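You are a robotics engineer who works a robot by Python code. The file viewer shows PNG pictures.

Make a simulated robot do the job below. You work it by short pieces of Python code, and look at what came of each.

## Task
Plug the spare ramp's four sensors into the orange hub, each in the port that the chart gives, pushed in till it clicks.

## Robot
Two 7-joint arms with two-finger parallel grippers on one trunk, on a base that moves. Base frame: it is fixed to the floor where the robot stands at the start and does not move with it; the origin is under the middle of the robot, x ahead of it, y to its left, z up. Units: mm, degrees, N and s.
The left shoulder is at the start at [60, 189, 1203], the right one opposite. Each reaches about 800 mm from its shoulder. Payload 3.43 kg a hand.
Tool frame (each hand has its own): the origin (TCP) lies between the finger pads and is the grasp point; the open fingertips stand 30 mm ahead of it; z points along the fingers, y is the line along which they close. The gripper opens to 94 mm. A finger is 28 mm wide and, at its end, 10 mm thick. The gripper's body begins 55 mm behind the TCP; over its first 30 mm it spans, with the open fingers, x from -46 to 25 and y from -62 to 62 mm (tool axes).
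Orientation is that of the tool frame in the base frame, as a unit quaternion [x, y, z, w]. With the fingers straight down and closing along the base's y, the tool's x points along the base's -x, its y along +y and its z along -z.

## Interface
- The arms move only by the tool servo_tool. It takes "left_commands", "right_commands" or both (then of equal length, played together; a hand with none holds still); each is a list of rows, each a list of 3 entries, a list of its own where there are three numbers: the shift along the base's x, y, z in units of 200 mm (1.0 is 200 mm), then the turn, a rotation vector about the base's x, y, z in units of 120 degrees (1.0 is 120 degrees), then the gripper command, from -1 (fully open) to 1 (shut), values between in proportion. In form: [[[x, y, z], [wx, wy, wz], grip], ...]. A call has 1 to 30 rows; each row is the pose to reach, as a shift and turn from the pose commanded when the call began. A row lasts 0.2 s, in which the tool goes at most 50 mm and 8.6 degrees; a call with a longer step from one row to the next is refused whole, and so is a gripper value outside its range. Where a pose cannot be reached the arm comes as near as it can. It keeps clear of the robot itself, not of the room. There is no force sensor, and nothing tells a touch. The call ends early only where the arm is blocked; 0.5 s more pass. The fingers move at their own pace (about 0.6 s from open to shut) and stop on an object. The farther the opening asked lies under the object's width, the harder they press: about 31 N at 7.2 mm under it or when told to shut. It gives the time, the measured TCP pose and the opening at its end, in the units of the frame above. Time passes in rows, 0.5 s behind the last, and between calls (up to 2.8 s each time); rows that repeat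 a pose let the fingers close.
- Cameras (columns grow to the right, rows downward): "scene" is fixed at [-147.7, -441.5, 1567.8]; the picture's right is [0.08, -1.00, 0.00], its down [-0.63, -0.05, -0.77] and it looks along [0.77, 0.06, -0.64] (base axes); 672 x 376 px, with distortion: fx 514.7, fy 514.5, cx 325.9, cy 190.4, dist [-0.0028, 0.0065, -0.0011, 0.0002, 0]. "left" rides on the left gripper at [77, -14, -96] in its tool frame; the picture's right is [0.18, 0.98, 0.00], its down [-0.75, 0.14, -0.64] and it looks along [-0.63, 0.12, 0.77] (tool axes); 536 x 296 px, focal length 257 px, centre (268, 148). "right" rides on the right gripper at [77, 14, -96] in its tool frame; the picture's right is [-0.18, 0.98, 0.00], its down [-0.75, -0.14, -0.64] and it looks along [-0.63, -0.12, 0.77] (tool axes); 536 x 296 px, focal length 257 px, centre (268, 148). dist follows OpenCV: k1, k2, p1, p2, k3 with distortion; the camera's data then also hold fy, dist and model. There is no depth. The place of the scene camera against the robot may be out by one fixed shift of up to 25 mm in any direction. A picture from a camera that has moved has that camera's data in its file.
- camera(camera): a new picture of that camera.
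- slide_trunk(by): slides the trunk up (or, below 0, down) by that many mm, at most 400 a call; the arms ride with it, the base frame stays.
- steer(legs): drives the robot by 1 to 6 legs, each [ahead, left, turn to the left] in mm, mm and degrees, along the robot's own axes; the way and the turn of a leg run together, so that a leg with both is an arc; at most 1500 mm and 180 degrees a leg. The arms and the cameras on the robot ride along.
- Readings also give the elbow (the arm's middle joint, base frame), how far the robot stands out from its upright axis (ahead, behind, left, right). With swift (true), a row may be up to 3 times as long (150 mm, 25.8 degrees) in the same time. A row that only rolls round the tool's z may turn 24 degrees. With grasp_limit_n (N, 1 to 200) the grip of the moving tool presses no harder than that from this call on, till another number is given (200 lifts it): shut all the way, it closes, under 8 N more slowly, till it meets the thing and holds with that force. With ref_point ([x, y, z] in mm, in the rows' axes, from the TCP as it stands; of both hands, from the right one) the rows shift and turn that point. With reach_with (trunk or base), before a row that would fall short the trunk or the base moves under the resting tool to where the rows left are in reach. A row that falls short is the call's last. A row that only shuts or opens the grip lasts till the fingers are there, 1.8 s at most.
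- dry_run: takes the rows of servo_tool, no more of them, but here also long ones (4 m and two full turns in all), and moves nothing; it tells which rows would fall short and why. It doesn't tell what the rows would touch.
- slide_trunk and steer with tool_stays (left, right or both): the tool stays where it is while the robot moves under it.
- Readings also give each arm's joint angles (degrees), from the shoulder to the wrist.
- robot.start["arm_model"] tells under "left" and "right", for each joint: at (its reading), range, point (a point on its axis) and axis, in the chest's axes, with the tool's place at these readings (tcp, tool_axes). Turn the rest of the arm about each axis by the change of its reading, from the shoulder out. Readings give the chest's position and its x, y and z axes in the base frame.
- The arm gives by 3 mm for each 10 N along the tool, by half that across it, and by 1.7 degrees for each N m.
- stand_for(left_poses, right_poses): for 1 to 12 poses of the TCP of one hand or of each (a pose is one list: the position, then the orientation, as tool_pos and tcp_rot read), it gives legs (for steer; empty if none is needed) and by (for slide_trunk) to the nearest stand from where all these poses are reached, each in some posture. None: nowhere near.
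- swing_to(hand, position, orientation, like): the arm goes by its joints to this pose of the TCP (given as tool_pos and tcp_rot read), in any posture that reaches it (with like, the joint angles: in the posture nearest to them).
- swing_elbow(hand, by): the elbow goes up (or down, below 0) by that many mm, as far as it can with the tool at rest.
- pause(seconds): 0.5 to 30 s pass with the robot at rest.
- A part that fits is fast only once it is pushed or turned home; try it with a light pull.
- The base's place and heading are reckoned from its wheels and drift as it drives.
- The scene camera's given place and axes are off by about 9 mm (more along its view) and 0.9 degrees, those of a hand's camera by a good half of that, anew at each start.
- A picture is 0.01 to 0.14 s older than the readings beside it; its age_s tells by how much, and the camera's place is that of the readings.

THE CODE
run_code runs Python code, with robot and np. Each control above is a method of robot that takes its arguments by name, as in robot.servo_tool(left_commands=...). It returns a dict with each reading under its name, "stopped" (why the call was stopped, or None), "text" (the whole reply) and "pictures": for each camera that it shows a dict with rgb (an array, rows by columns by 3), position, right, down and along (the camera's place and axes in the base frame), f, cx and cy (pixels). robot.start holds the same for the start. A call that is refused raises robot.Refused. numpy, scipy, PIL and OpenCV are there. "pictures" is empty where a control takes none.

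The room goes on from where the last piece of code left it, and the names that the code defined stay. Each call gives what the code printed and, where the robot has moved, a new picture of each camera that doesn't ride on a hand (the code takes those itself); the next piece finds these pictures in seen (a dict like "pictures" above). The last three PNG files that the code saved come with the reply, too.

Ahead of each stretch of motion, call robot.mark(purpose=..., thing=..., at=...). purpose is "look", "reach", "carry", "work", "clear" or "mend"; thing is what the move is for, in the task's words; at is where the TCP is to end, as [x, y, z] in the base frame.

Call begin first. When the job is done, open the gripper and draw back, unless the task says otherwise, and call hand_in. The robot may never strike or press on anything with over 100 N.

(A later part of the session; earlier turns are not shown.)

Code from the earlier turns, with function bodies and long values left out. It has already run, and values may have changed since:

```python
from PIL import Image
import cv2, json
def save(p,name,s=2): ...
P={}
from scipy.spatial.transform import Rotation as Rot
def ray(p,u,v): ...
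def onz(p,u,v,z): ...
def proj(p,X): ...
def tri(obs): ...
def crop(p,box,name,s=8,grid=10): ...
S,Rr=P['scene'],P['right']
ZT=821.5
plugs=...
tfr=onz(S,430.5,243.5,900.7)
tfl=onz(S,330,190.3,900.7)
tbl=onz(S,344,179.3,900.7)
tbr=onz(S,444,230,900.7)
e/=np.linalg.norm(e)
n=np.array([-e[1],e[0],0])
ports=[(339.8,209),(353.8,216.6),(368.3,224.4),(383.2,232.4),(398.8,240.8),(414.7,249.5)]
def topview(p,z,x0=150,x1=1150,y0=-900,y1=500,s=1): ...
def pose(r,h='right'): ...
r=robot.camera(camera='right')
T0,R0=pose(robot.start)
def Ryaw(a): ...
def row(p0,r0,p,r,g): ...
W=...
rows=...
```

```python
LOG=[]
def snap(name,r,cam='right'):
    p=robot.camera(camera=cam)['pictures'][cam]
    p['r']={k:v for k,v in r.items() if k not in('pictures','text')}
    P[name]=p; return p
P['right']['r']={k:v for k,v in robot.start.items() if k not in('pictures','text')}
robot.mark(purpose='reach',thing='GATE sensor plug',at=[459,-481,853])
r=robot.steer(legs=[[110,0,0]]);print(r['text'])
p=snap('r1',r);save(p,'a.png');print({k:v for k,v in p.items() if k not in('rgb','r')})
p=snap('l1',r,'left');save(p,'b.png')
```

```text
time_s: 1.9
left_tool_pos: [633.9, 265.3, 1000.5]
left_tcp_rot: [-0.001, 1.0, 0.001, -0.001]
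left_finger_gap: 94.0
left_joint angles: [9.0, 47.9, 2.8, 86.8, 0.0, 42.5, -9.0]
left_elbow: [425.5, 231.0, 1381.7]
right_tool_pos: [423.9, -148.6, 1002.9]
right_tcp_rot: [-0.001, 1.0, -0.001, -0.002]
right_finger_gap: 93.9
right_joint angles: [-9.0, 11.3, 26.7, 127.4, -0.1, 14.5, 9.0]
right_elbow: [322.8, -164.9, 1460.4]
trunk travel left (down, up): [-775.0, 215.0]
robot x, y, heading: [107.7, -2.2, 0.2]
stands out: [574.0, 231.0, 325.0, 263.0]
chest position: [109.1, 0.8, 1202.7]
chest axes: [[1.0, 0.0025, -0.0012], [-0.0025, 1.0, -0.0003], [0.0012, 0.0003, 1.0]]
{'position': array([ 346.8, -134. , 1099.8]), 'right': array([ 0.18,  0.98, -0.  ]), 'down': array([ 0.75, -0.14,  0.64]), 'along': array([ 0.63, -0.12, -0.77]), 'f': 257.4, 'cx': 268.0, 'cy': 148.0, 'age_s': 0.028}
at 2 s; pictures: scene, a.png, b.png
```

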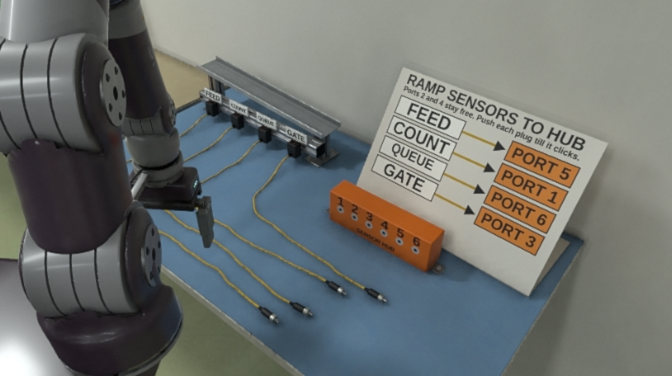

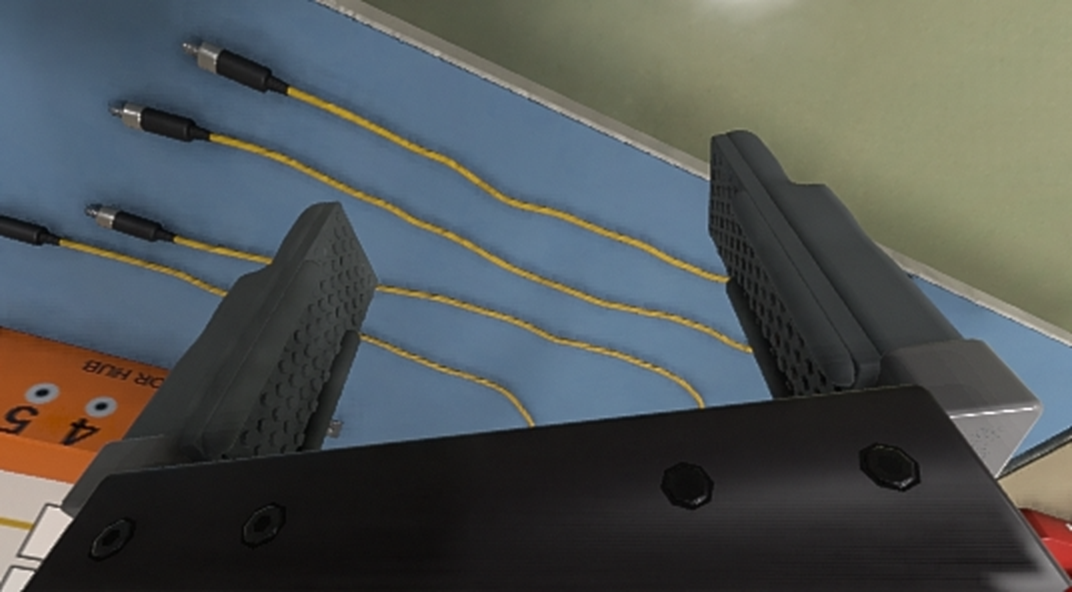

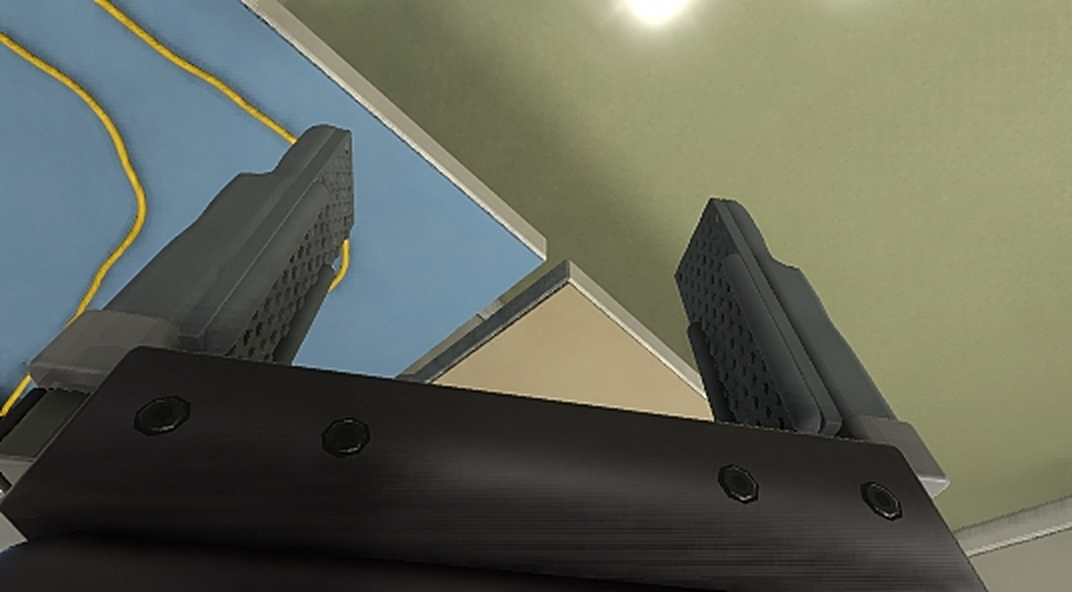

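```python
from scipy.spatial.transform import Slerp
CP=np.array([77,14,-96.]);
_a=np.array([-0.63,-0.12,0.77])
def campose(p):
    # TCP pose from the camera's stated place
    M=np.stack([p['right'],p['down'],p['along']],1)
    R=Rot.from_matrix(M@CM.T); return p['position']-R.apply(CP),R
# nominal camera axes in the tool frame (from the start pose)
_al=np.array([-0.6298,-0.1182,0.7677]);_al/=np.linalg.norm(_al);_ri=np.array([-0.1847,0.9828,0]);_ri-=_al*(_ri@_al);_ri/=np.linalg.norm(_ri)
CM=np.stack([_ri,np.cross(_al,_ri),_al],1)
for k in('right','r1'):
    t,R=campose(P[k]);print(t,R.as_quat().round(4).tolist(),P[k]['r']['right_tool_pos'])
def gv(gap): return float(np.clip(1-2*gap/94,-1,1))
class C: pass
C.p=campose(P['r1'])[0];C.R=Ryaw(0);C.g=-1.
def plan(wps,g=None,v=40,w=8.0,nmin=2,gspan=(0,1)):
    """wps: list of (pos,Rot); smooth eased path from the commanded pose"""
    ps=[C.p]+[np.array(a,float) for a,b in wps];Rs=[C.R]+[b for a,b in wps]
    cost=[max(np.linalg.norm(ps[i+1]-ps[i])/v,(Rs[i+1]*Rs[i].inv()).magnitude()*57.3/w,1e-3) for i in range(len(wps))]
    cs=np.r_[0,np.cumsum(cost)];tot=cs[-1]
    n=max(nmin,int(np.ceil(tot+1.5)) if tot>1 else nmin)
    sp=np.ones(n)
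    if n>=4: sp[0]=.5;sp[-1]=.3;sp[-2]=.7
    u=np.cumsum(sp)/sp.sum()*tot;u[-1]=tot
    sl=Slerp(cs,Rot.concatenate(Rs));out=[]
    g1=C.g if g is None else g
    for i,x in enumerate(u):
        f=np.clip(((i+1)/n-gspan[0])/(gspan[1]-gspan[0]),0,1)
        out.append((np.array([np.interp(x,cs,[q[j] for q in ps]) for j in range(3)]),sl(min(x,tot)),C.g+(g1-C.g)*f))
    return out
def run(seq,**kw):
    rows=[row(C.p,C.R,p,R,g) for p,R,g in seq]
    r=robot.servo_tool(right_commands=rows,**kw)
    C.p,C.R,C.g=np.array(seq[-1][0],float),seq[-1][1],seq[-1][2]
    t,R=pose(r)
    print('t',r['time_s'],'stopped',r['stopped'],'cmd',C.p,'meas',t,'rot err',(R*C.R.inv()).as_rotvec(degrees=True),'gap',r['right_finger_gap'],'j',r['right_joint angles'])
    if r['stopped'] or 'short' in r['text']: print(r['text'])
    return r
def look(name,r,s=2,fn='a.png'):
    p=snap(name,r);t,R=campose(p);p['T']=t;p['R']=R;p['cmd']=(C.p.copy(),C.R)
    print(name,'camTCP',t,'-cmd',t-C.p,'rot',(R*C.R.inv()).as_rotvec(degrees=True))
    if fn: save(p,fn,s)
    return p
def dirv(a): return np.array([np.cos(np.radians(a)),np.sin(np.radians(a)),0])
tip=np.array([445.,-501,828.5]);a=-124.6
h=tip-30*dirv(a);h[2]=905
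robot.mark(purpose='reach',thing='GATE sensor plug',at=[float(h[0]),float(h[1]),850])
seq=plan([(h+[-3,40,30],Ryaw(a+14)),(h,Ryaw(a))],g=gv(50));print(len(seq))
r=run(seq)
p=look('g1',r)
```

```text
[ 317.  -147.5 1003.6] [0.0, 1.0, 0.0, 0.0] [316.8, -149.2, 1002.7]
[ 423.88 -147.79 1003.84] [-0.0018, 1.0, -0.0004, 0.0002] [423.9, -148.6, 1002.9]
18
t 6.8 stopped None cmd [ 462.04 -476.31  905.  ] meas [ 462.  -476.7  905. ] rot err [-0.15  0.05  0.04] gap 50.5 j [44.7, 44.9, 21.9, 89.9, -0.1, 23.4, 80.1]
g1 camTCP [ 463.18 -477.19  906.45] -cmd [ 1.15 -0.88  1.45] rot [-0.06  0.2   0.06]
at 7 s; pictures: scene, a.png
```

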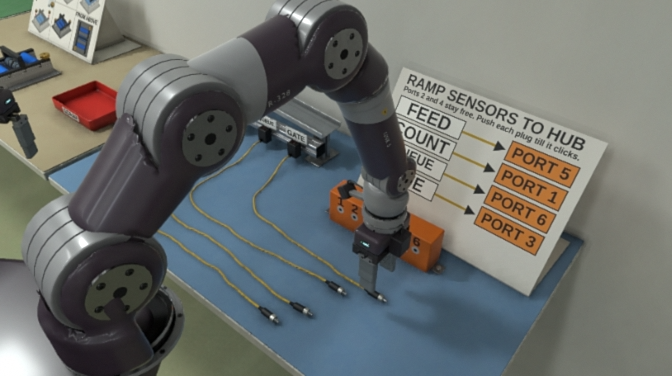

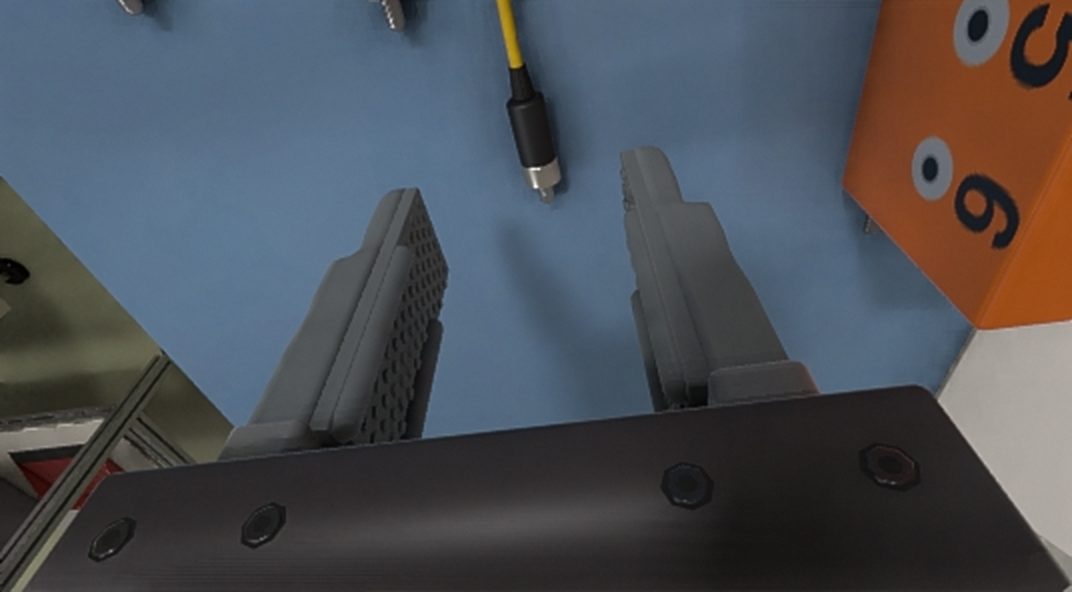

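```python
p=P['g1']
crop(p,(195,20,335,150),'a.png',8)
crop(p,(410,0,536,175),'b.png',6)
crop(P['r1'],(0,10,160,230),'c.png',5)
```

```text
at 7 s; pictures: a.png, b.png, c.png
```

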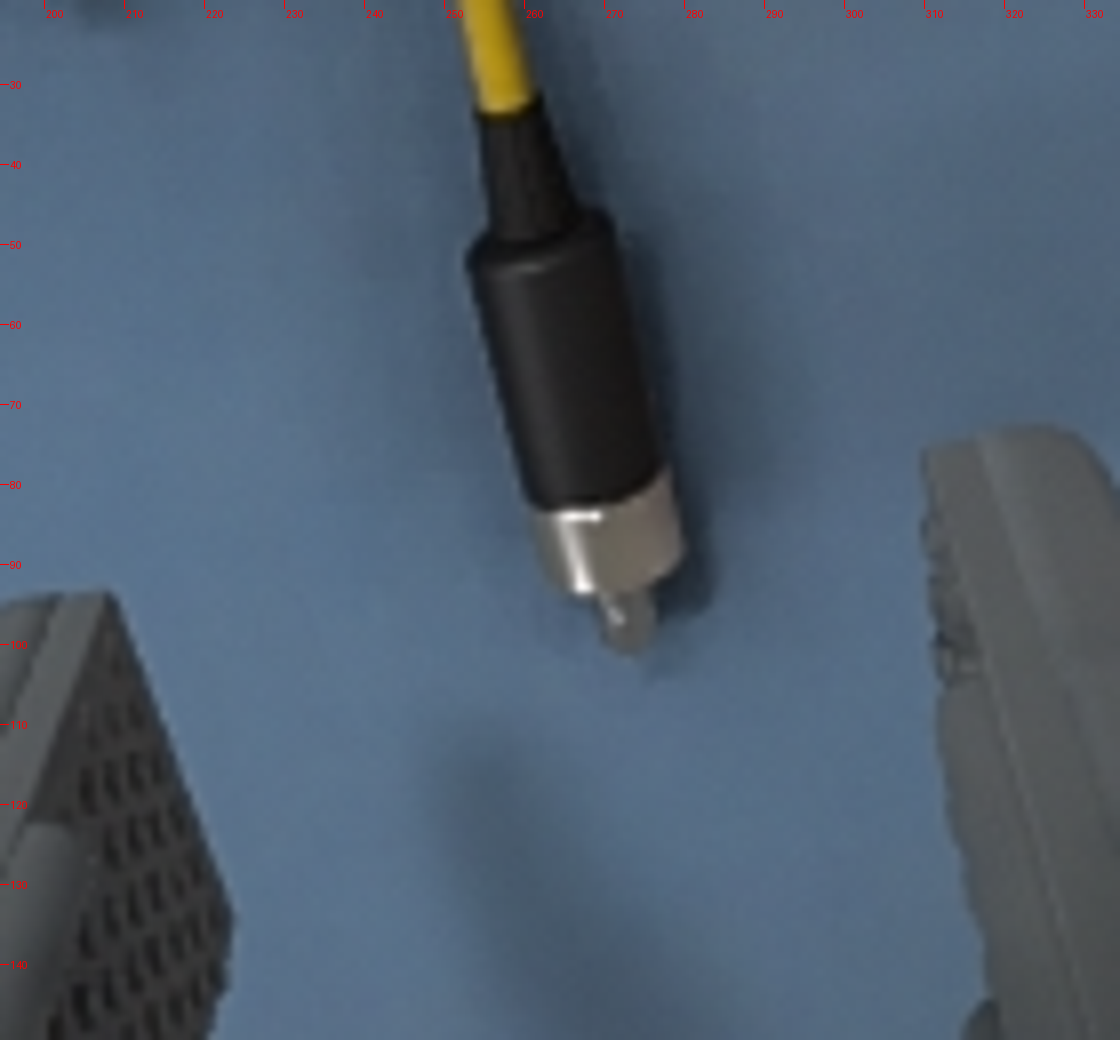

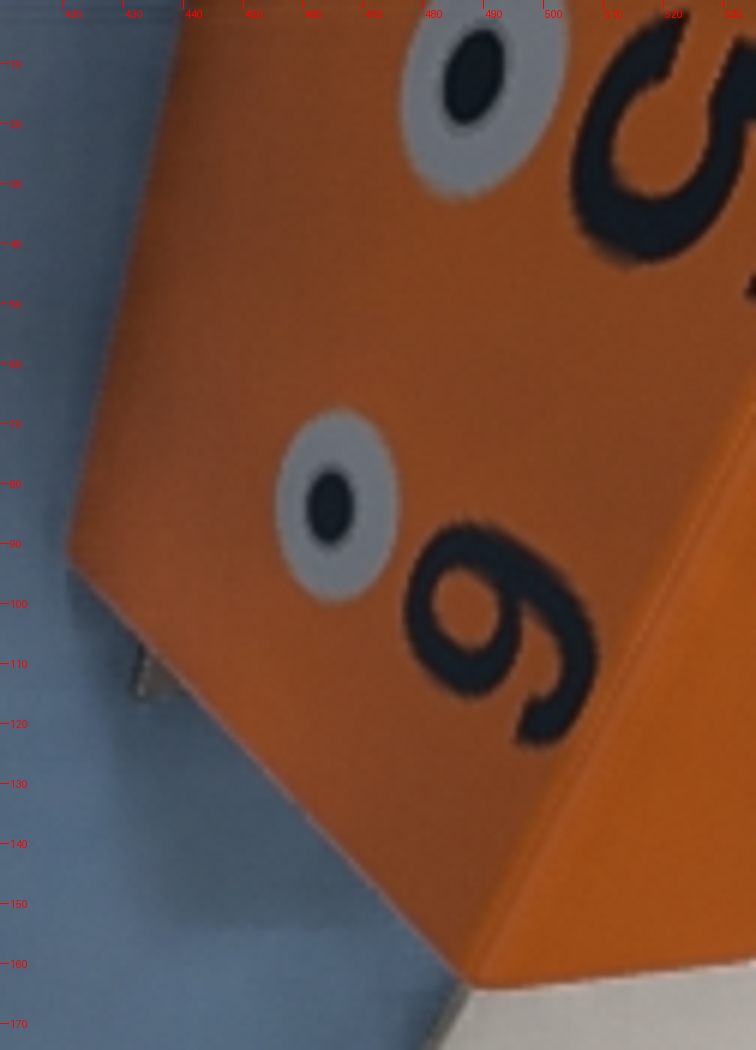

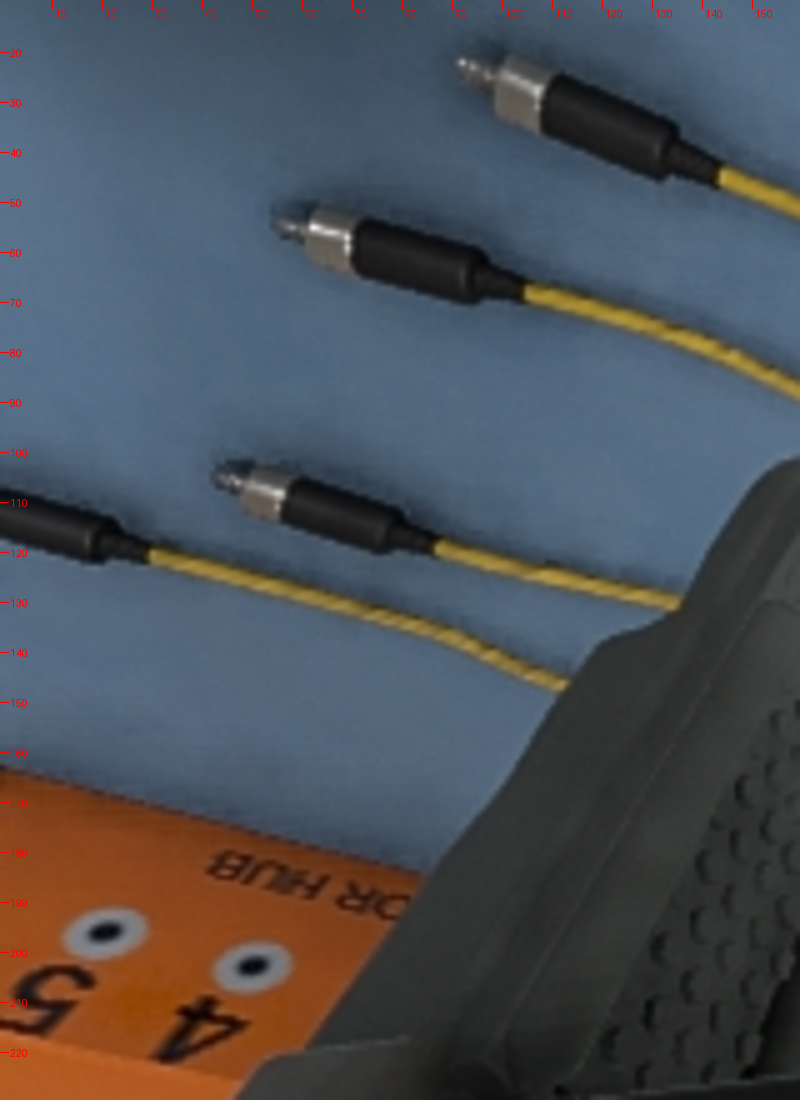

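```python
from scipy.optimize import least_squares
AM=robot.start['arm_model']['right']
def fk(r):
    q=r['right_joint angles'];R=Rot.identity();t=np.zeros(3)
    for i in range(7):
        ax=np.array(AM['axis'][i]);ax/=np.linalg.norm(ax);pt=np.array(AM['point'][i])
        Ri=Rot.from_rotvec(ax*np.radians(q[i]-AM['at'][i]))
        t=t+R.apply(pt-Ri.apply(pt));R=R*Ri
    A=np.array(r['chest axes']).T
    return np.array(r['chest position'])+A@(R.apply(AM['tcp'])+t)
for k in('right','r1','g1'):print(k,fk(P[k]['r']),P[k]['r']['right_tool_pos'],campose(P[k])[0],P[k]['r']['chest position'],P[k]['r']['robot x, y, heading'])
P['s1']=seen['scene']
crop(P['s1'],(345,215,415,310),'a.png',10)
```

```text
right [ 316.68 -147.69 1002.99] [316.8, -149.2, 1002.7] [ 317.  -147.5 1003.6] [3.4, 1.6, 1201.8] [2.5, 1.6, -0.1]
r1 [ 422.63 -147.38 1004.75] [423.9, -148.6, 1002.9] [ 423.88 -147.79 1003.84] [109.1, 0.8, 1202.7] [107.7, -2.2, 0.2]
g1 [ 459.79 -477.9   906.62] [462.0, -476.7, 905.0] [ 463.18 -477.19  906.45] [109.4, -1.2, 1203.3] [107.6, -2.2, 0.2]
at 7 s; pictures: a.png
```

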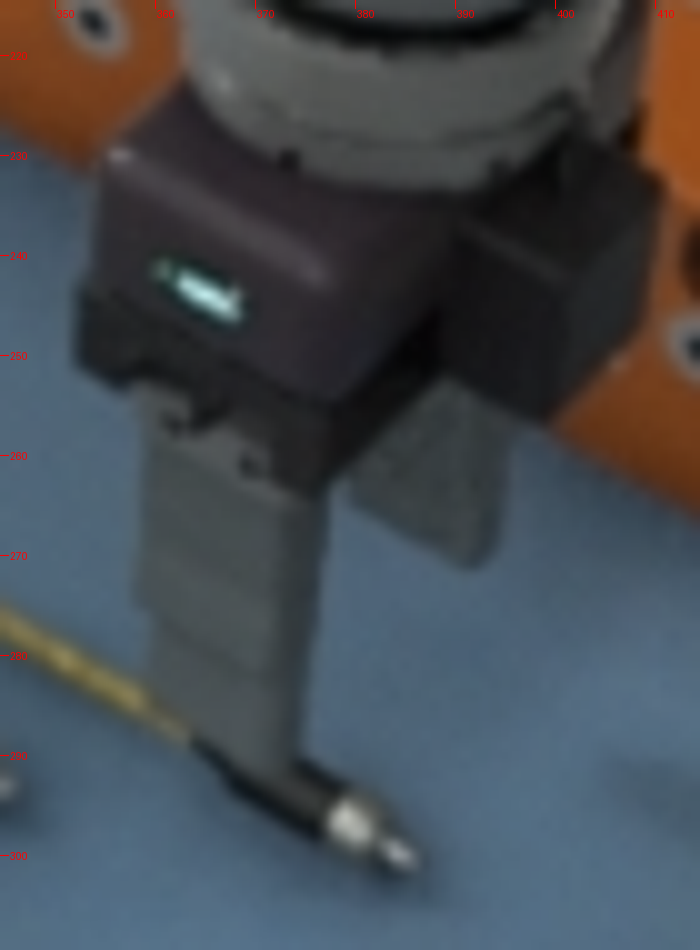

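```python
def meanpose(p):
    t1,R1=campose(p);t2,R2=pose(p['r'])
    return (t1+t2)/2,Rot.concatenate([R1,R2]).mean()
OBS=[] # (view, point, u, v, sigma)
def add(view,d,s=0.5):
    for k,(u,v) in d.items(): OBS.append((view,k,u,v,s))
add('scene',{f'p{i+1}':uv for i,uv in enumerate(ports)},0.25)
add('scene',{'tfr':(430.5,243.5),'tfl':(330,190.3),'bfl':(329.5,218.5),'bfr':(426.5,272)},0.8)
for k,(a_,b_) in plugs.items(): add('scene',{k+'t':a_},0.8);add('scene',{k+'b':b_},0.5)
add('right',{'GATEt':(48.5,170.7),'COUNTt':(113.5,135.5),'tfr':(11.5,250),'bfr':(45.5,207)},1.0)
add('right',{'GATEb':(84.5,179.3),'FEEDb':(185.5,129.3)},0.5)
add('r1',{'FEEDt':(91,22.5),'COUNTt':(54,53),'QUEUEt':(42,104.3)},1.0)
add('r1',{'FEEDb':(143.3,44.7),'COUNTb':(104.3,68),'QUEUEb':(86.5,119),'GATEb':(29.3,120.5),'p5':(20.5,195.8),'p4':(50,202.7)},0.5)
add('g1',{'GATEt':(273,100.5),'GATEb':(257.8,32),'bfr':(420.5,93),'tfr':(488,164)},1.0)
add('g1',{'p6':(464.5,83.8),'p5':(488.4,12.3)},0.4)
FO=[(94,1,-1,169,100),(94,-1,-1,188.5,140),(94,1,1,355.3,67.5),(94,-1,1,353.7,117),(50.5,1,-1,208,93.5),(50.5,-1,-1,223.7,134),(50.5,1,1,309.7,75.7)]
SF=[('g1',50.5,-1,1,392,271.5),('g1',50.5,1,1,379.5,265)]
def handcam(T,R,c):
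    Rc=R*Rot.from_matrix(CM)*Rot.from_rotvec(c[3:6],degrees=True);M=Rc.as_matrix()
    return dict(position=T+R.apply(CP+c[:3]),right=M[:,0],down=M[:,1],along=M[:,2],f=257.4,cx=267.5,cy=147.5)
def scenecam(c):
    M=Rot.from_matrix(np.stack([S['right'],S['down'],S['along']],1))*Rot.from_rotvec(c[3:6],degrees=True);M=M.as_matrix()
    q=dict(S);q.update(position=S['position']+c[:3],right=M[:,0],down=M[:,1],along=M[:,2]);return q
def hubpt(hb,k):
    x,y,z,a,pitch,zt,ztop,ov=hb;nn=dirv(a);ee=dirv(a-90);p1=np.array([x,y,z])
    if k[0]=='p':return p1+ee*pitch*(int(k[1])-1)
    q=p1+ee*(5*pitch+ov if k[2]=='r' else -ov);q[2]=ztop if k[0]=='t' else zt;return q
def BA(verbose=True):
    views=sorted({o[0] for o in OBS}-{'scene'});pts=sorted({o[1] for o in OBS if o[1][0].isupper()})
    mp={v:meanpose(P[v]) for v in views}
    x0=np.r_[np.zeros(12),[645.5,-406.5,865,-35.4,36,821.5,900.7,28],[14,1,30,0],[7.],np.zeros(6*len(views)),np.concatenate([onz(S,*plugs[k[:-1]]['tb'.index(k[-1])],828.5)[:2] for k in pts])]
    def unpack(x):
        V={}
        for i,v in enumerate(views):
            d=x[25+6*i:31+6*i];V[v]=(mp[v][0]+d[:3],Rot.from_rotvec(d[3:],degrees=True)*mp[v][1])
        o=25+6*len(views)
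        return x[:6],x[6:12],x[12:20],x[20:24],V,{k:np.r_[x[o+2*i:o+2*i+2],x[17]+x[24]] for i,k in enumerate(pts)}
    def res(x,pr=False):
        hc,sc,hb,fg,V,Q=unpack(x);cams={v:handcam(*V[v],hc) for v in views};cams['scene']=scenecam(sc);out=[]
        for v,k,u,w,s in OBS:
            d=proj(cams[v],Q[k] if k in Q else hubpt(hb,k))-[u,w];out+=list(d/s)
            if pr and np.abs(d/s).max()>1.5:print(v,k,d)
        c0=handcam(np.zeros(3),Rot.identity(),hc)
        for gap,sx,sy,u,w in FO:
            d=proj(c0,[sx*fg[0]+fg[3],sy*(gap/2+fg[1]),fg[2]])-[u,w];out+=list(d/0.7)
            if pr:print('finger',gap,sx,sy,d)
        for v,gap,sx,sy,u,w in SF:
            d=proj(cams['scene'],V[v][0]+V[v][1].apply([sx*fg[0]+fg[3],sy*(gap/2+fg[1]),fg[2]]))-[u,w];out+=list(d/0.8)
            if pr:print('sfinger',d)
        out+=list(hc[:3]/3.5)+list(hc[3:]/.4)+list(sc[:3]/14)+list(sc[3:]/.6)+[(fg[0]-14)/1,(fg[1])/1.5,(fg[2]-30)/ZSIG,fg[3]/.7,(x[24]-6.5)/.7]
        for i,v in enumerate(views):
            d=x[25+6*i:31+6*i];k=np.array([3,3,.7,.15,.15,.3]) if v=='right' else np.array([.7,.7,.7,.15,.15,.15]);out+=list(d/k)
        return np.array(out)
    s=least_squares(res,x0,x_scale='jac');sd=np.sqrt(np.diag(np.linalg.inv(s.jac.T@s.jac)))
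    hc,sc,hb,fg,V,Q=unpack(s.x)
    if verbose:
        res(s.x,True);print('cost',2*s.cost,len(s.fun)-len(x0));print('hand',hc,sd[:6]);print('scene',sc);print('hub',hb,sd[12:20]);print('finger',fg,sd[20:24],'plug r',s.x[24])
        for i,v in enumerate(views):print(v,s.x[25+6*i:31+6*i])
    return hc,sc,hb,fg,V,Q
ZSIG=3
hc,sc,hb,fg,V,Q=BA()
for k in plugs:
    d=Q[k+'t']-Q[k+'b'];print(k,Q[k+'t'],np.linalg.norm(d),np.degrees(np.arctan2(d[1],d[0])))
```

```text
scene bfr [-1.46 -0.14]
finger 94 1 -1 [-0.14 -0.33]
finger 94 -1 -1 [0.01 0.23]
finger 94 1 1 [-0.09  0.67]
finger 94 -1 1 [-0.22 -1.14]
finger 50.5 1 -1 [ 0.26 -0.49]
finger 50.5 -1 -1 [-0.02  1.04]
finger 50.5 1 1 [0.41 0.09]
sfinger [-0.42  0.62]
sfinger [-0.77 -0.29]
cost 29.29485633994789 72
hand [-6.03  1.78  3.31 -0.08  0.02 -0.29] [0.95 0.47 2.32 0.22 0.18 0.15]
scene [ 2.13  2.02 -0.13  0.15 -0.24 -0.42]
hub [ 649.07 -400.23  867.05  -34.5    36.11  824.56  901.98   28.24] [1.56 1.24 2.52 0.32 0.23 2.57 2.49 0.51]
finger [13.86  1.05 27.56 -0.17] [0.19 0.33 2.29 0.6 ] plug r 5.964953569344723
g1 [-0.2  -0.12  0.02  0.04  0.02  0.03]
r1 [ 0.16  0.19 -0.01  0.01 -0.02  0.01]
right [ 0.64 -1.33 -0.01  0.03 -0.01 -0.06]
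FEED [ 387.76 -311.57  830.52] 48.59022180364129 -125.8270094175287
COUNT [ 408.16 -367.55  830.52] 48.167456180809495 -118.99385102108249
QUEUE [ 459.25 -424.25  830.52] 48.240454140429286 -125.53522821903309
GATE [ 450.56 -497.36  830.52] 48.36267726394823 -122.95717169485503
at 7 s; pictures: none, as the robot has not moved
```

```python
from PIL import ImageDraw
def toolview(p,zt,xr=(-60,50),yr=(-40,40),s=10,fn='a.png'):
    # plane at tool z = zt; picture up = tool -x (ahead), picture right = tool -y
    c0=handcam(np.zeros(3),Rot.identity(),hc)
    xs=np.arange(xr[0],xr[1],1/s);ys=np.arange(yr[1],yr[0],-1/s)
    X,Y=np.meshgrid(xs,ys,indexing='ij');q=np.stack([X,Y,np.full(X.shape,zt)],-1)-c0['position']
    w=q@c0['along'];u=c0['cx']+c0['f']*(q@c0['right'])/w;v=c0['cy']+c0['f']*(q@c0['down'])/w
    im=Image.fromarray(cv2.remap(p['rgb'],u.astype('f4'),v.astype('f4'),cv2.INTER_CUBIC));d=ImageDraw.Draw(im)
    for x in range(xr[0],xr[1],10):
        r_=(x-xr[0])*s;d.line([0,r_,15,r_],fill='red');d.text((17,r_-5),str(x),fill='red');d.line([yr[1]*s-5,r_,yr[1]*s+5,r_],fill='red')
    for y in range(yr[0],yr[1],10):
        c=(yr[1]-y)*s;d.line([c,0,c,15],fill='red');d.text((c+2,15),str(y),fill='red')
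    for r_ in range(0,im.height,10): d.point((yr[1]*s,r_),fill='red')
    im.save(fn)
T,R=V['g1'];print(T,C.p)
toolview(P['g1'],T[2]-830.5)
cam=handcam(T,R,hc)
for uv in[(253.3,52.5),(271,47.5),(260.7,82.5),(277.5,77),(262.15,50),(269.1,79.8),(257.8,32),(273,100.5),(272.5,97),(279.8,87.5),(262.5,89)]:
    X=onz(cam,*uv,830.5);print(uv,X,R.inv().apply(X-T))
```

```text
[ 462.39 -477.07  905.74] [ 462.04 -476.31  905.  ]
(253.3, 52.5) [ 466.15 -463.26  830.5 ] [13.67 -4.63 75.22]
(271, 47.5) [ 476.54 -469.09  830.5 ] [14.76  7.24 75.2 ]
(260.7, 82.5) [ 454.46 -481.28  830.5 ] [-7.8  -4.04 75.27]
(277.5, 77) [ 465.66 -486.62  830.5 ] [-5.85  8.21 75.25]
(262.15, 50) [ 471.38 -466.19  830.5 ] [14.22  1.34 75.21]
(269.1, 79.8) [ 460.07 -484.    830.5 ] [-6.85  2.12 75.26]
(257.8, 32) [ 477.36 -456.59  830.5 ] [25.53  0.83 75.19]
(273, 100.5) [ 450.62 -497.65  830.5 ] [-23.46   2.06  75.3 ]
(272.5, 97) [ 452.38 -495.31  830.5 ] [-20.54   2.19  75.29]
(279.8, 87.5) [ 461.35 -493.54  830.5 ] [-13.99   8.58  75.26]
(262.5, 89) [ 451.78 -485.68  830.5 ] [-12.94  -3.77  75.28]
at 7 s; pictures: a.png
```

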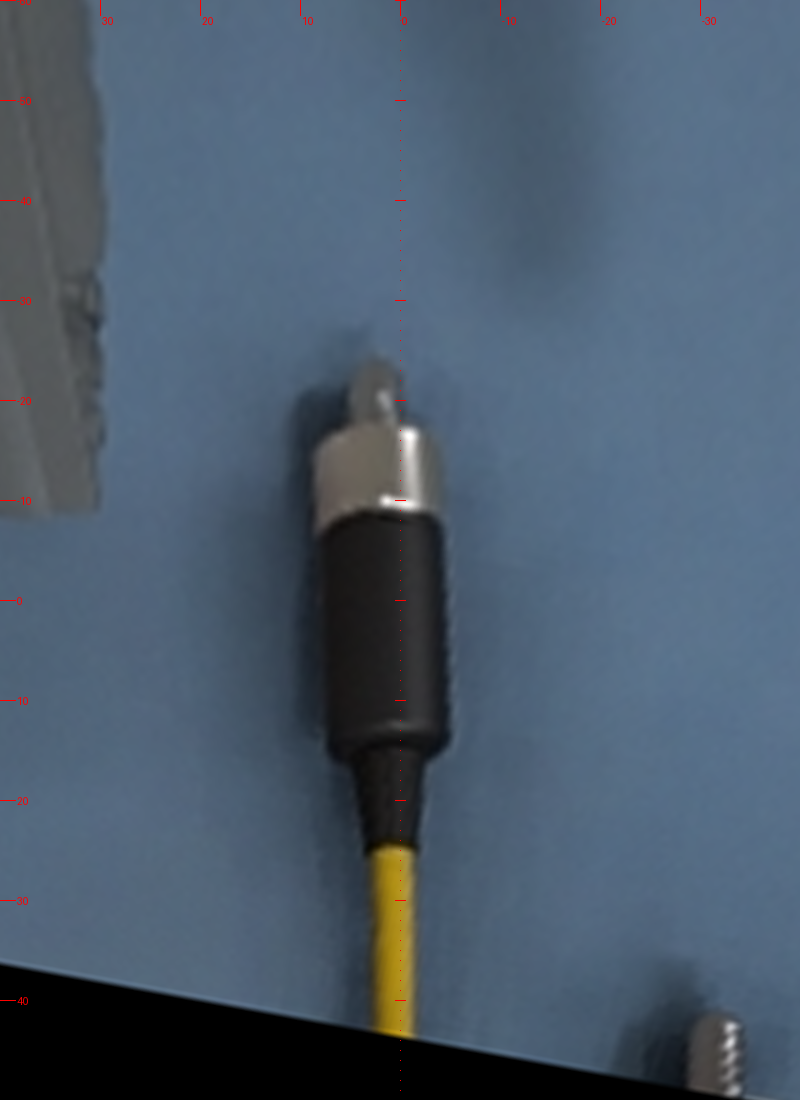

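```python
off=V['g1'][0]-C.p   # measured minus commanded
a=-122.7
gp=T+R.apply([5,1.6,0]);gp[2]=854;gp=gp-off*0.6;print(gp)
robot.mark(purpose='reach',thing='GATE sensor plug',at=gp.tolist())
seq=plan([(gp+[0,0,22],Ryaw(a)),(gp,Ryaw(a))],g=gv(32),v=16)
seq+=[(gp,Ryaw(a),gv(32)),(gp,Ryaw(a),1.0)]
r=run(seq)
p=look('g2',r)
toolview(p,p['T'][2]-830.5,fn='b.png')
```

```text
[ 466.33 -473.4   853.55]
t 8.7 stopped None cmd [ 466.33 -473.4   853.55] meas [ 466.6 -473.2  853.2] rot err [-0.06  0.36 -0.07] gap 11.9 j [43.8, 52.7, 23.3, 84.8, -0.5, 19.3, 79.5]
g2 camTCP [ 465.34 -473.22  853.84] -cmd [-0.99  0.18  0.28] rot [-0.11  0.35  0.01]
at 9 s; pictures: scene, a.png, b.png
```

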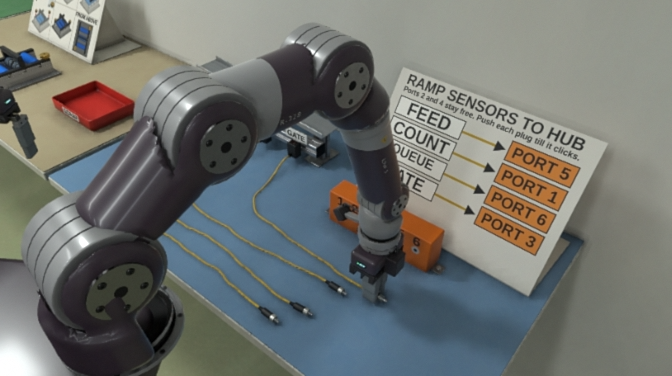

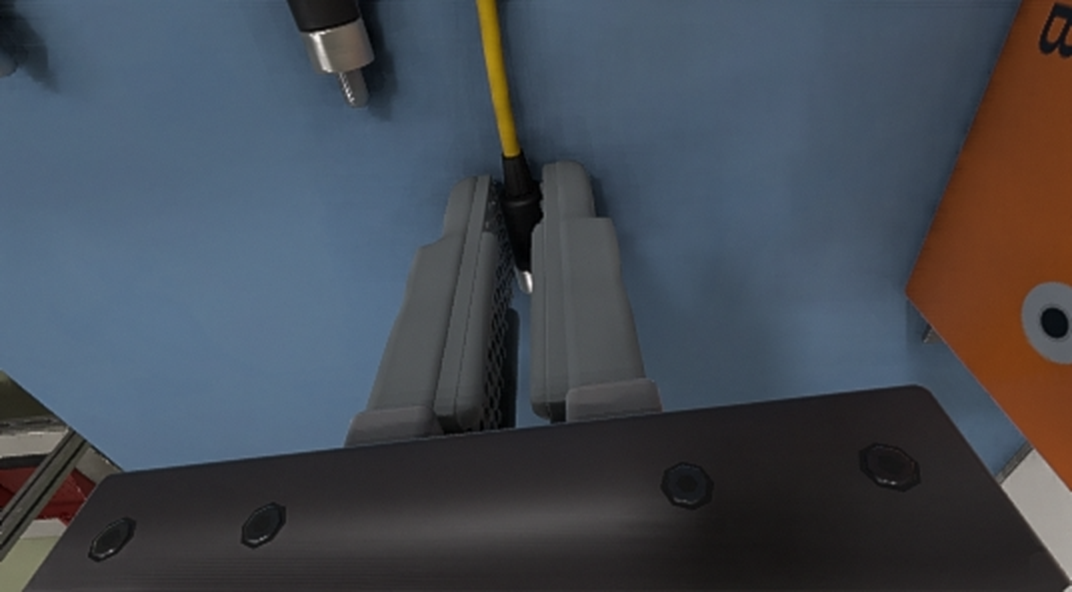

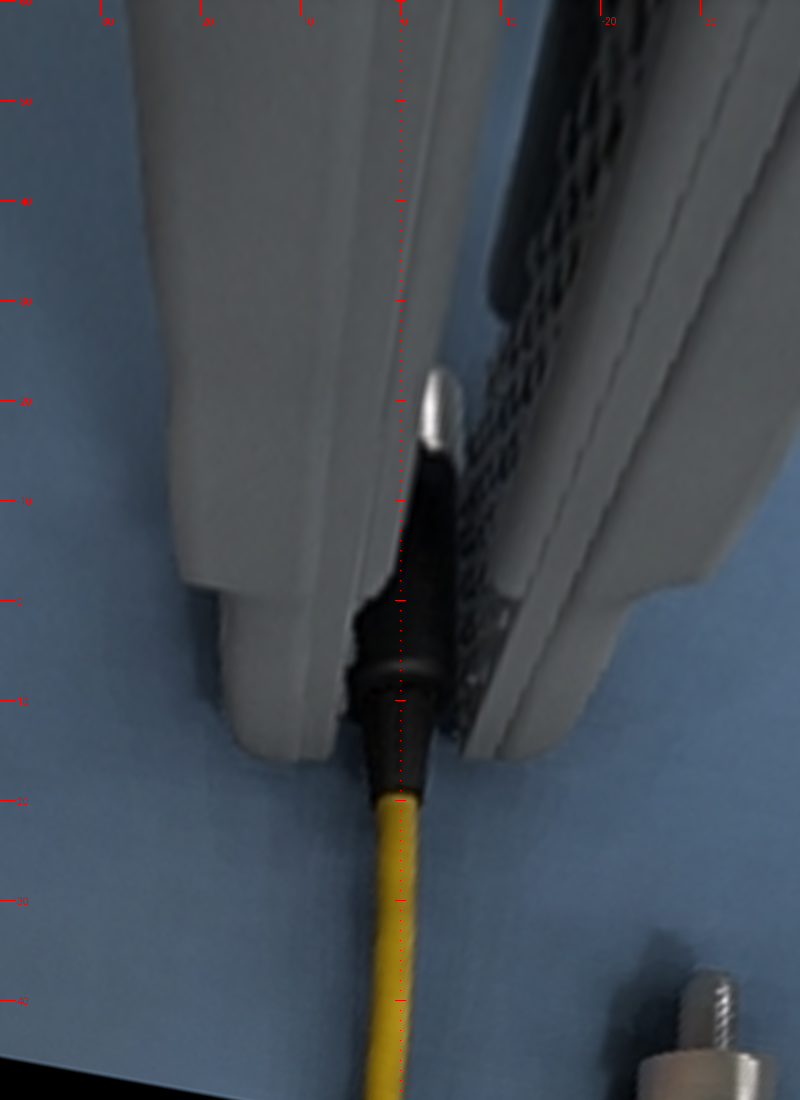

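```python
def ring(p,u,v,rad=22):
    """centre of a port's grey ring (ellipse fit on the orange/not-orange edge)"""
    im=p['rgb'].astype(float);f=(im[...,0]-im[...,2])/(im.sum(-1)+30)
    f=f.astype('f4');pts=[]
    for th in np.linspace(0,2*np.pi,72,endpoint=False):
        rr=np.arange(1,rad,.25);us=(u+rr*np.cos(th)).astype('f4');vs=(v+rr*np.sin(th)).astype('f4')
        d=(im[...,0]-im[...,2]).astype('f4')
        val=cv2.remap(d,us[None],vs[None],cv2.INTER_LINEAR)[0]
        i=np.argmax(val>35)
        if val[i]>35 and i>0:
            pts.append((us[i],vs[i]))
    pts=np.array(pts,'f4');e=cv2.fitEllipse(pts);return e,len(pts)
def hole(p,u,v,rad=9):
    im=p['rgb'].astype(float)[...,2];H,Wd=im.shape
    for it in range(3):
        Y,X=np.mgrid[0:H,0:Wd];m=(X-u)**2+(Y-v)**2<rad**2
        lo=np.percentile(im[m],3);hi=np.percentile(im[m],90)
        ok=m&((p['rgb'][...,0].astype(float)-im)<12)
        lab,nn=__import__('scipy.ndimage').ndimage.label(ok&(im<(lo+hi)/2))
        l=lab[int(round(v)),int(round(u))]
        mm=__import__('scipy.ndimage').ndimage.binary_dilation(lab==l,iterations=1)&ok
        w=np.clip((hi-im)/(hi-lo),0,1)*mm
        u,v=(w*X).sum()/w.sum(),(w*Y).sum()/w.sum()
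    return u,v
print(hole(P['g1'],464.5,83.8,10),hole(P['g1'],488.4,12.3,11),hole(P['g2'],527,161,11))
add('g2',{'p6':hole(P['g2'],527,161,11)},0.4)
add('g2',{'QUEUEt':(179,51.5),'bfr':(452.5,147.5),'GATEb':(255.7,76)},1.2)
hc,sc,hb,fg,V,Q=BA()
PZ=V['g2'][0][2]-Q['GATEt'][2];print('plug z in tool',PZ)
def tcp_for(k,back,pz,tipx=29,a=None):
    a=hb[3] if a is None else a
    return hubpt(hb,f'p{k}')-dirv(a)*(tipx+back)+[0,0,pz]
tgt=tcp_for(3,16,PZ);print(tgt)
robot.mark(purpose='carry',thing='GATE sensor plug',at=tgt.tolist())
s0=C.p.copy()
seq=plan([(s0+[0,0,25],Ryaw(-122)),(s0*.6+tgt*.4+[0,0,38],Ryaw(-85)),(tgt-dirv(hb[3])*12+[0,0,8],Ryaw(-48)),(tgt,Ryaw(hb[3]))],v=25,w=7.5)
r=run(seq)
p=look('g3',r)
```

```text
(np.float64(464.5279133595431), np.float64(84.11644536755435)) (np.float64(488.50395240119), np.float64(12.292222694432642)) (np.float64(526.8633687487312), np.float64(160.99702239967516))
scene bfr [-1.43 -0.24]
finger 94 1 -1 [-0.14 -0.36]
finger 94 -1 -1 [0.01 0.21]
finger 94 1 1 [-0.1   0.69]
finger 94 -1 1 [-0.23 -1.11]
finger 50.5 1 -1 [ 0.24 -0.51]
finger 50.5 -1 -1 [-0.05  1.03]
finger 50.5 1 1 [0.43 0.1 ]
sfinger [-0.48  0.58]
sfinger [-0.83 -0.33]
cost 32.533434345630695 80
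hand [-6.07  1.82  3.27 -0.08  0.01 -0.31] [0.93 0.45 2.31 0.21 0.17 0.15]
scene [ 1.43  1.42  0.03  0.17 -0.25 -0.36]
hub [ 649.4  -400.43  866.74  -34.59   36.18  824.56  901.81   28.18] [1.39 1.18 2.41 0.31 0.22 2.48 2.44 0.47]
finger [13.87  1.07 27.6  -0.23] [0.19 0.32 2.29 0.6 ] plug r 5.7216073209990075
g1 [-0.31 -0.18 -0.04  0.04  0.01 -0.  ]
g2 [0.09 0.01 0.17 0.03 0.04 0.08]
r1 [ 0.18  0.23 -0.09  0.04 -0.03 -0.02]
right [ 0.56 -1.1  -0.04  0.04 -0.01 -0.09]
plug z in tool 23.40996013761503
[ 571.28 -434.46  890.15]
t 12.3 stopped None cmd [ 571.28 -434.46  890.15] meas [ 571.3 -434.9  889.5] rot err [ 0.08 -0.14  0.26] gap 11.9 j [31.6, 56.0, 16.9, 74.1, 0.1, 32.8, 2.9]
g3 camTCP [ 571.6  -434.67  890.07] -cmd [ 0.33 -0.21 -0.08] rot [-0.1  -0.08  0.14]
at 12 s; pictures: scene, a.png
```

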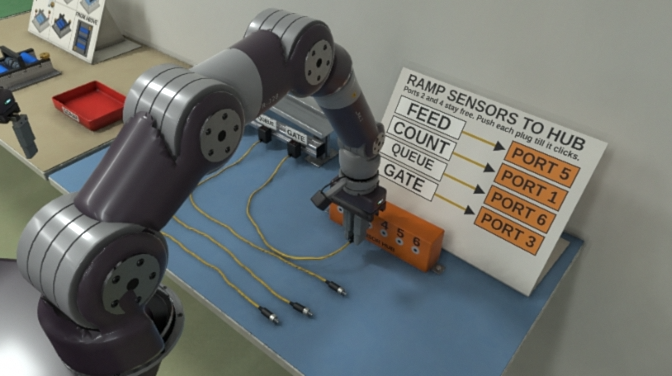

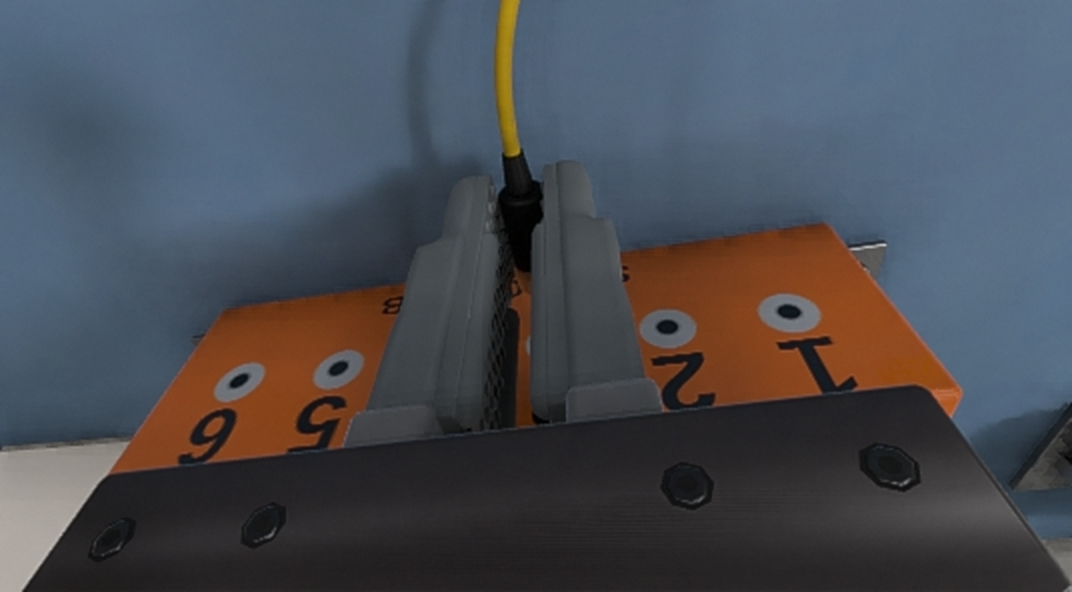

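```python
p=P['g3']
d={k:hole(p,u/2,v/2,7) for k,(u,v) in{'p1':(789,312),'p2':(667,327),'p5':(338,368),'p6':(238,380)}.items()};print(d)
add('g3',d,0.25)
add('g3',{'bfl':(414,112),'bfr':(112.5,154.5)},1.2)
hc,sc,hb,fg,V,Q=BA()
T,R=V['g3'];print('port3 in tool',R.inv().apply(hubpt(hb,'p3')-T),'normal',R.inv().apply(dirv(hb[3])),'plug z',V['g2'][0][2]-Q['GATEt'][2])
def side(ims,fn):
    o=Image.new('RGB',(sum(i.width for i in ims),max(i.height for i in ims)));x=0
    for i in ims:o.paste(i,(x,0));x+=i.width
    o.save(fn)
def bright(p,g=0.6):
    q=dict(p);q['rgb']=(255*(p['rgb']/255.)**g).astype('u1');return q
side([crop(bright(P[k]),(230,60,290,190),'t.png',8) for k in('g2','g3')],'a.png')
P['s3']=seen['scene'];crop(bright(P['s3'],.8),(325,195,400,270),'b.png',12)
import os;os.remove('t.png')
```

```text
{'p1': (np.float64(394.0995664739884), np.float64(155.4171965317919)), 'p2': (np.float64(333.19047619047615), np.float64(163.0745907738095)), 'p5': (np.float64(168.6875685156764), np.float64(183.7564130673098)), 'p6': (np.float64(119.10478237506716), np.float64(190.00139709833422))}
scene bfr [-1.47 -0.29]
finger 94 1 -1 [-0.15 -0.36]
finger 94 -1 -1 [-0.02  0.2 ]
finger 94 1 1 [-0.1   0.67]
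finger 94 -1 1 [-0.17 -1.12]
finger 50.5 1 -1 [ 0.25 -0.51]
finger 50.5 -1 -1 [-0.04  1.02]
finger 50.5 1 1 [0.35 0.1 ]
sfinger [-0.48  0.52]
sfinger [-0.81 -0.37]
cost 36.834630692282495 92
hand [-6.53  1.99  3.34  0.   -0.08 -0.33] [0.7  0.39 2.3  0.2  0.14 0.14]
scene [ 2.37  1.64  0.43  0.09 -0.23 -0.36]
hub [ 648.9  -400.68  866.51  -34.54   36.14  824.34  901.53   28.09] [0.99 0.76 2.39 0.21 0.2  2.45 2.41 0.39]
finger [13.84  1.02 27.58 -0.38] [0.18 0.3  2.28 0.54] plug r 5.724262824515989
g1 [-0.38 -0.25 -0.13  0.03  0.02  0.02]
g2 [0.05 0.02 0.15 0.03 0.04 0.08]
g3 [ 0.15  0.06  0.22 -0.03  0.03 -0.02]
r1 [ 0.14  0.23 -0.16  0.06 -0.02 -0.03]
right [ 0.51 -1.09 -0.08  0.06  0.   -0.08]
port3 in tool [-44.32  -0.51  23.56] normal [-1. -0.  0.] plug z 23.600517120013365
at 12 s; pictures: a.png, b.png
```

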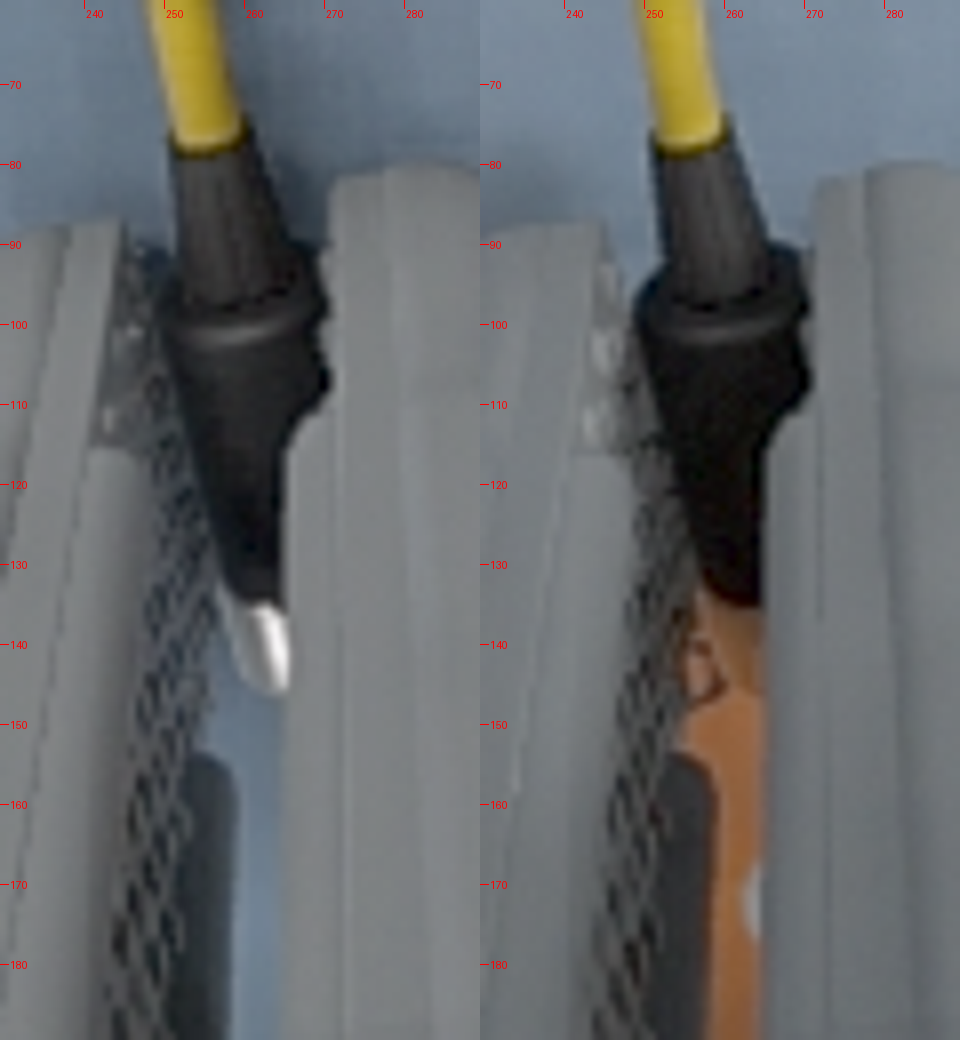

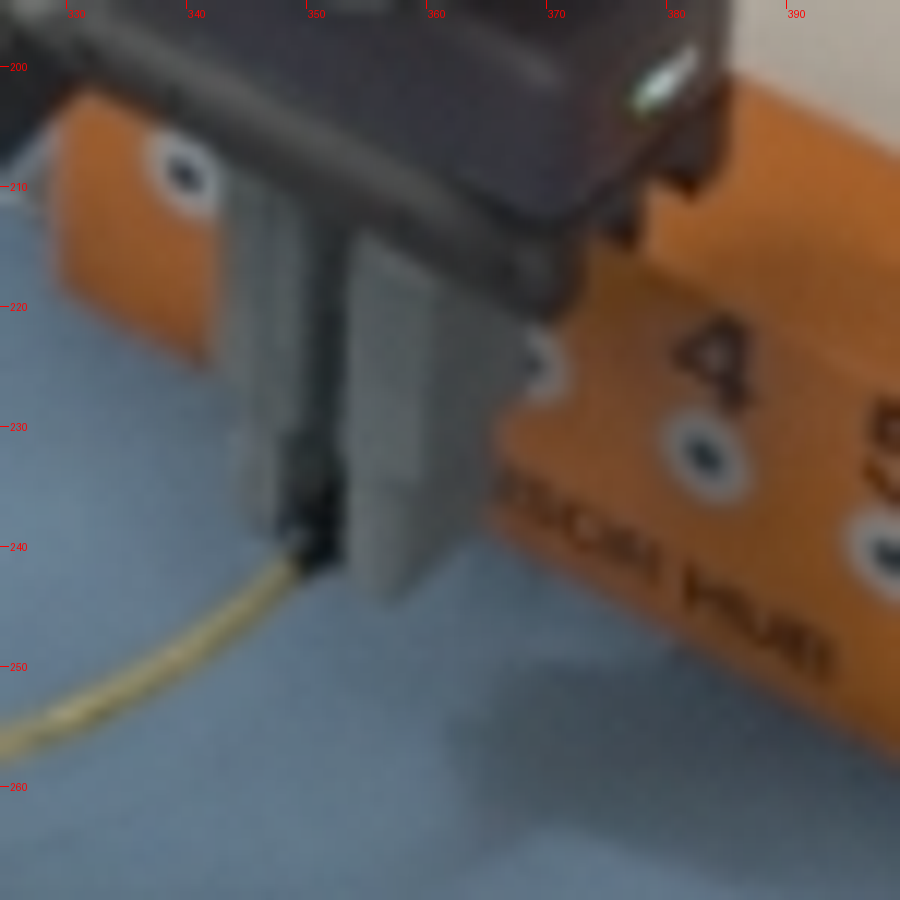

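```python
from scipy import ndimage
def measure(name,k,verbose=True,use=None):
    """port k in the tool frame, from the ports that show in this picture"""
    p=P[name];T,R=meanpose(p);cam=handcam(T,R,hc);obs={}
    for i in (use or range(1,7)):
        u,v=proj(cam,hubpt(hb,f'p{i}'))
        if not(8<u<528 and 8<v<288):continue
        im=p['rgb'].astype(float);ui,vi=int(round(u)),int(round(v))
        w=ndimage.uniform_filter(im.sum(-1),3)[vi-5:vi+6,ui-5:ui+6];j=np.unravel_index(w.argmin(),w.shape)
        u,v=ui-5+j[1],vi-5+j[0]
        if w.min()>130:continue
        try:u,v=hole(p,u,v,7)
        except Exception: continue
        if not np.isfinite(u):continue
        # ring all round?
        ok=True;X=hubpt(hb,f'p{i}');c=proj(cam,X)
        for th in np.linspace(0,6.28,12,endpoint=False):
            q=proj(cam,X+5.3*(np.cos(th)*dirv(hb[3]-90)+[0,0,np.sin(th)]))-c+[u,v]
            px=im[int(round(np.clip(q[1],0,295))),int(round(np.clip(q[0],0,535)))]
            if px.sum()<200 or px[0]-px[2]>25: ok=False
        if ok:obs[i]=(u,v)
    def f(x):
        cam=handcam(T+x[:3],Rot.from_rotvec(x[3:],degrees=True)*R,hc)
        return np.r_[np.concatenate([(proj(cam,hubpt(hb,f'p{i}'))-uv)/.15 for i,uv in obs.items()]),x[:3]/1.0,x[3:]/.15]
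    s=least_squares(f,np.zeros(6));T2=T+s.x[:3];R2=Rot.from_rotvec(s.x[3:],degrees=True)*R
    q=R2.inv().apply(hubpt(hb,f'p{k}')-T2)
    if verbose:print(name,'ports used',list(obs),'res',np.abs(s.fun[:-6]).max()*.15,'port in tool',q,'TCP vis',T2,'vis-cmd (n,e,z)',np.array([(T2-p['cmd'][0])@w for w in(dirv(hb[3]),dirv(hb[3]-90),np.array([0,0,1]))]),'rot',(R2*p['cmd'][1].inv()).as_rotvec(degrees=True))
    p['obs']=obs
    return q,T2,R2
q,T2,R2=measure('g3',3)
N=dirv(hb[3]);RI=Ryaw(hb[3])
PZ=23.4
al=C.p+R2.apply([0,q[1],q[2]-PZ])
t1=al+N*(-q[0]-29.2+4)
robot.mark(purpose='work',thing='GATE sensor plug into port 3',at=(t1+N*8).tolist())
r=run([(al+N*5,RI,1),(al+N*11,RI,1),(t1-N*4,RI,1),(t1-N*2,RI,1),(t1,RI,1)])
p=look('g4',r);measure('g4',3)
side([crop(bright(P[k]),(230,60,290,190),'b.png',8) for k in('g3','g4')],'b.png')
```

```text
g3 ports used [1, 2, 5, 6] res 0.03110959656328305 port in tool [-44.32  -0.51  23.58] TCP vis [ 571.58 -434.74  890.01] vis-cmd (n,e,z) [ 0.42  0.06 -0.15] rot [-0.03 -0.11  0.19]
t 13.7 stopped None cmd [ 586.74 -445.72  889.98] meas [ 584.3 -442.9  889.7] rot err [ 0.25  0.4  -0.01] gap 11.9 j [31.8, 59.8, 14.5, 69.1, 0.1, 37.0, 2.8]
g4 camTCP [ 585.08 -442.97  890.84] -cmd [-1.65  2.75  0.86] rot [0.11 0.26 0.03]
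g4 ports used [1, 2, 5, 6] res 0.04069467750626643 port in tool [-28.97  -0.21  23.2 ] TCP vis [ 584.28 -443.73  889.9 ] vis-cmd (n,e,z) [-3.16 -0.25 -0.08] rot [0.21 0.32 0.06]
at 14 s; pictures: scene, a.png, b.png
```

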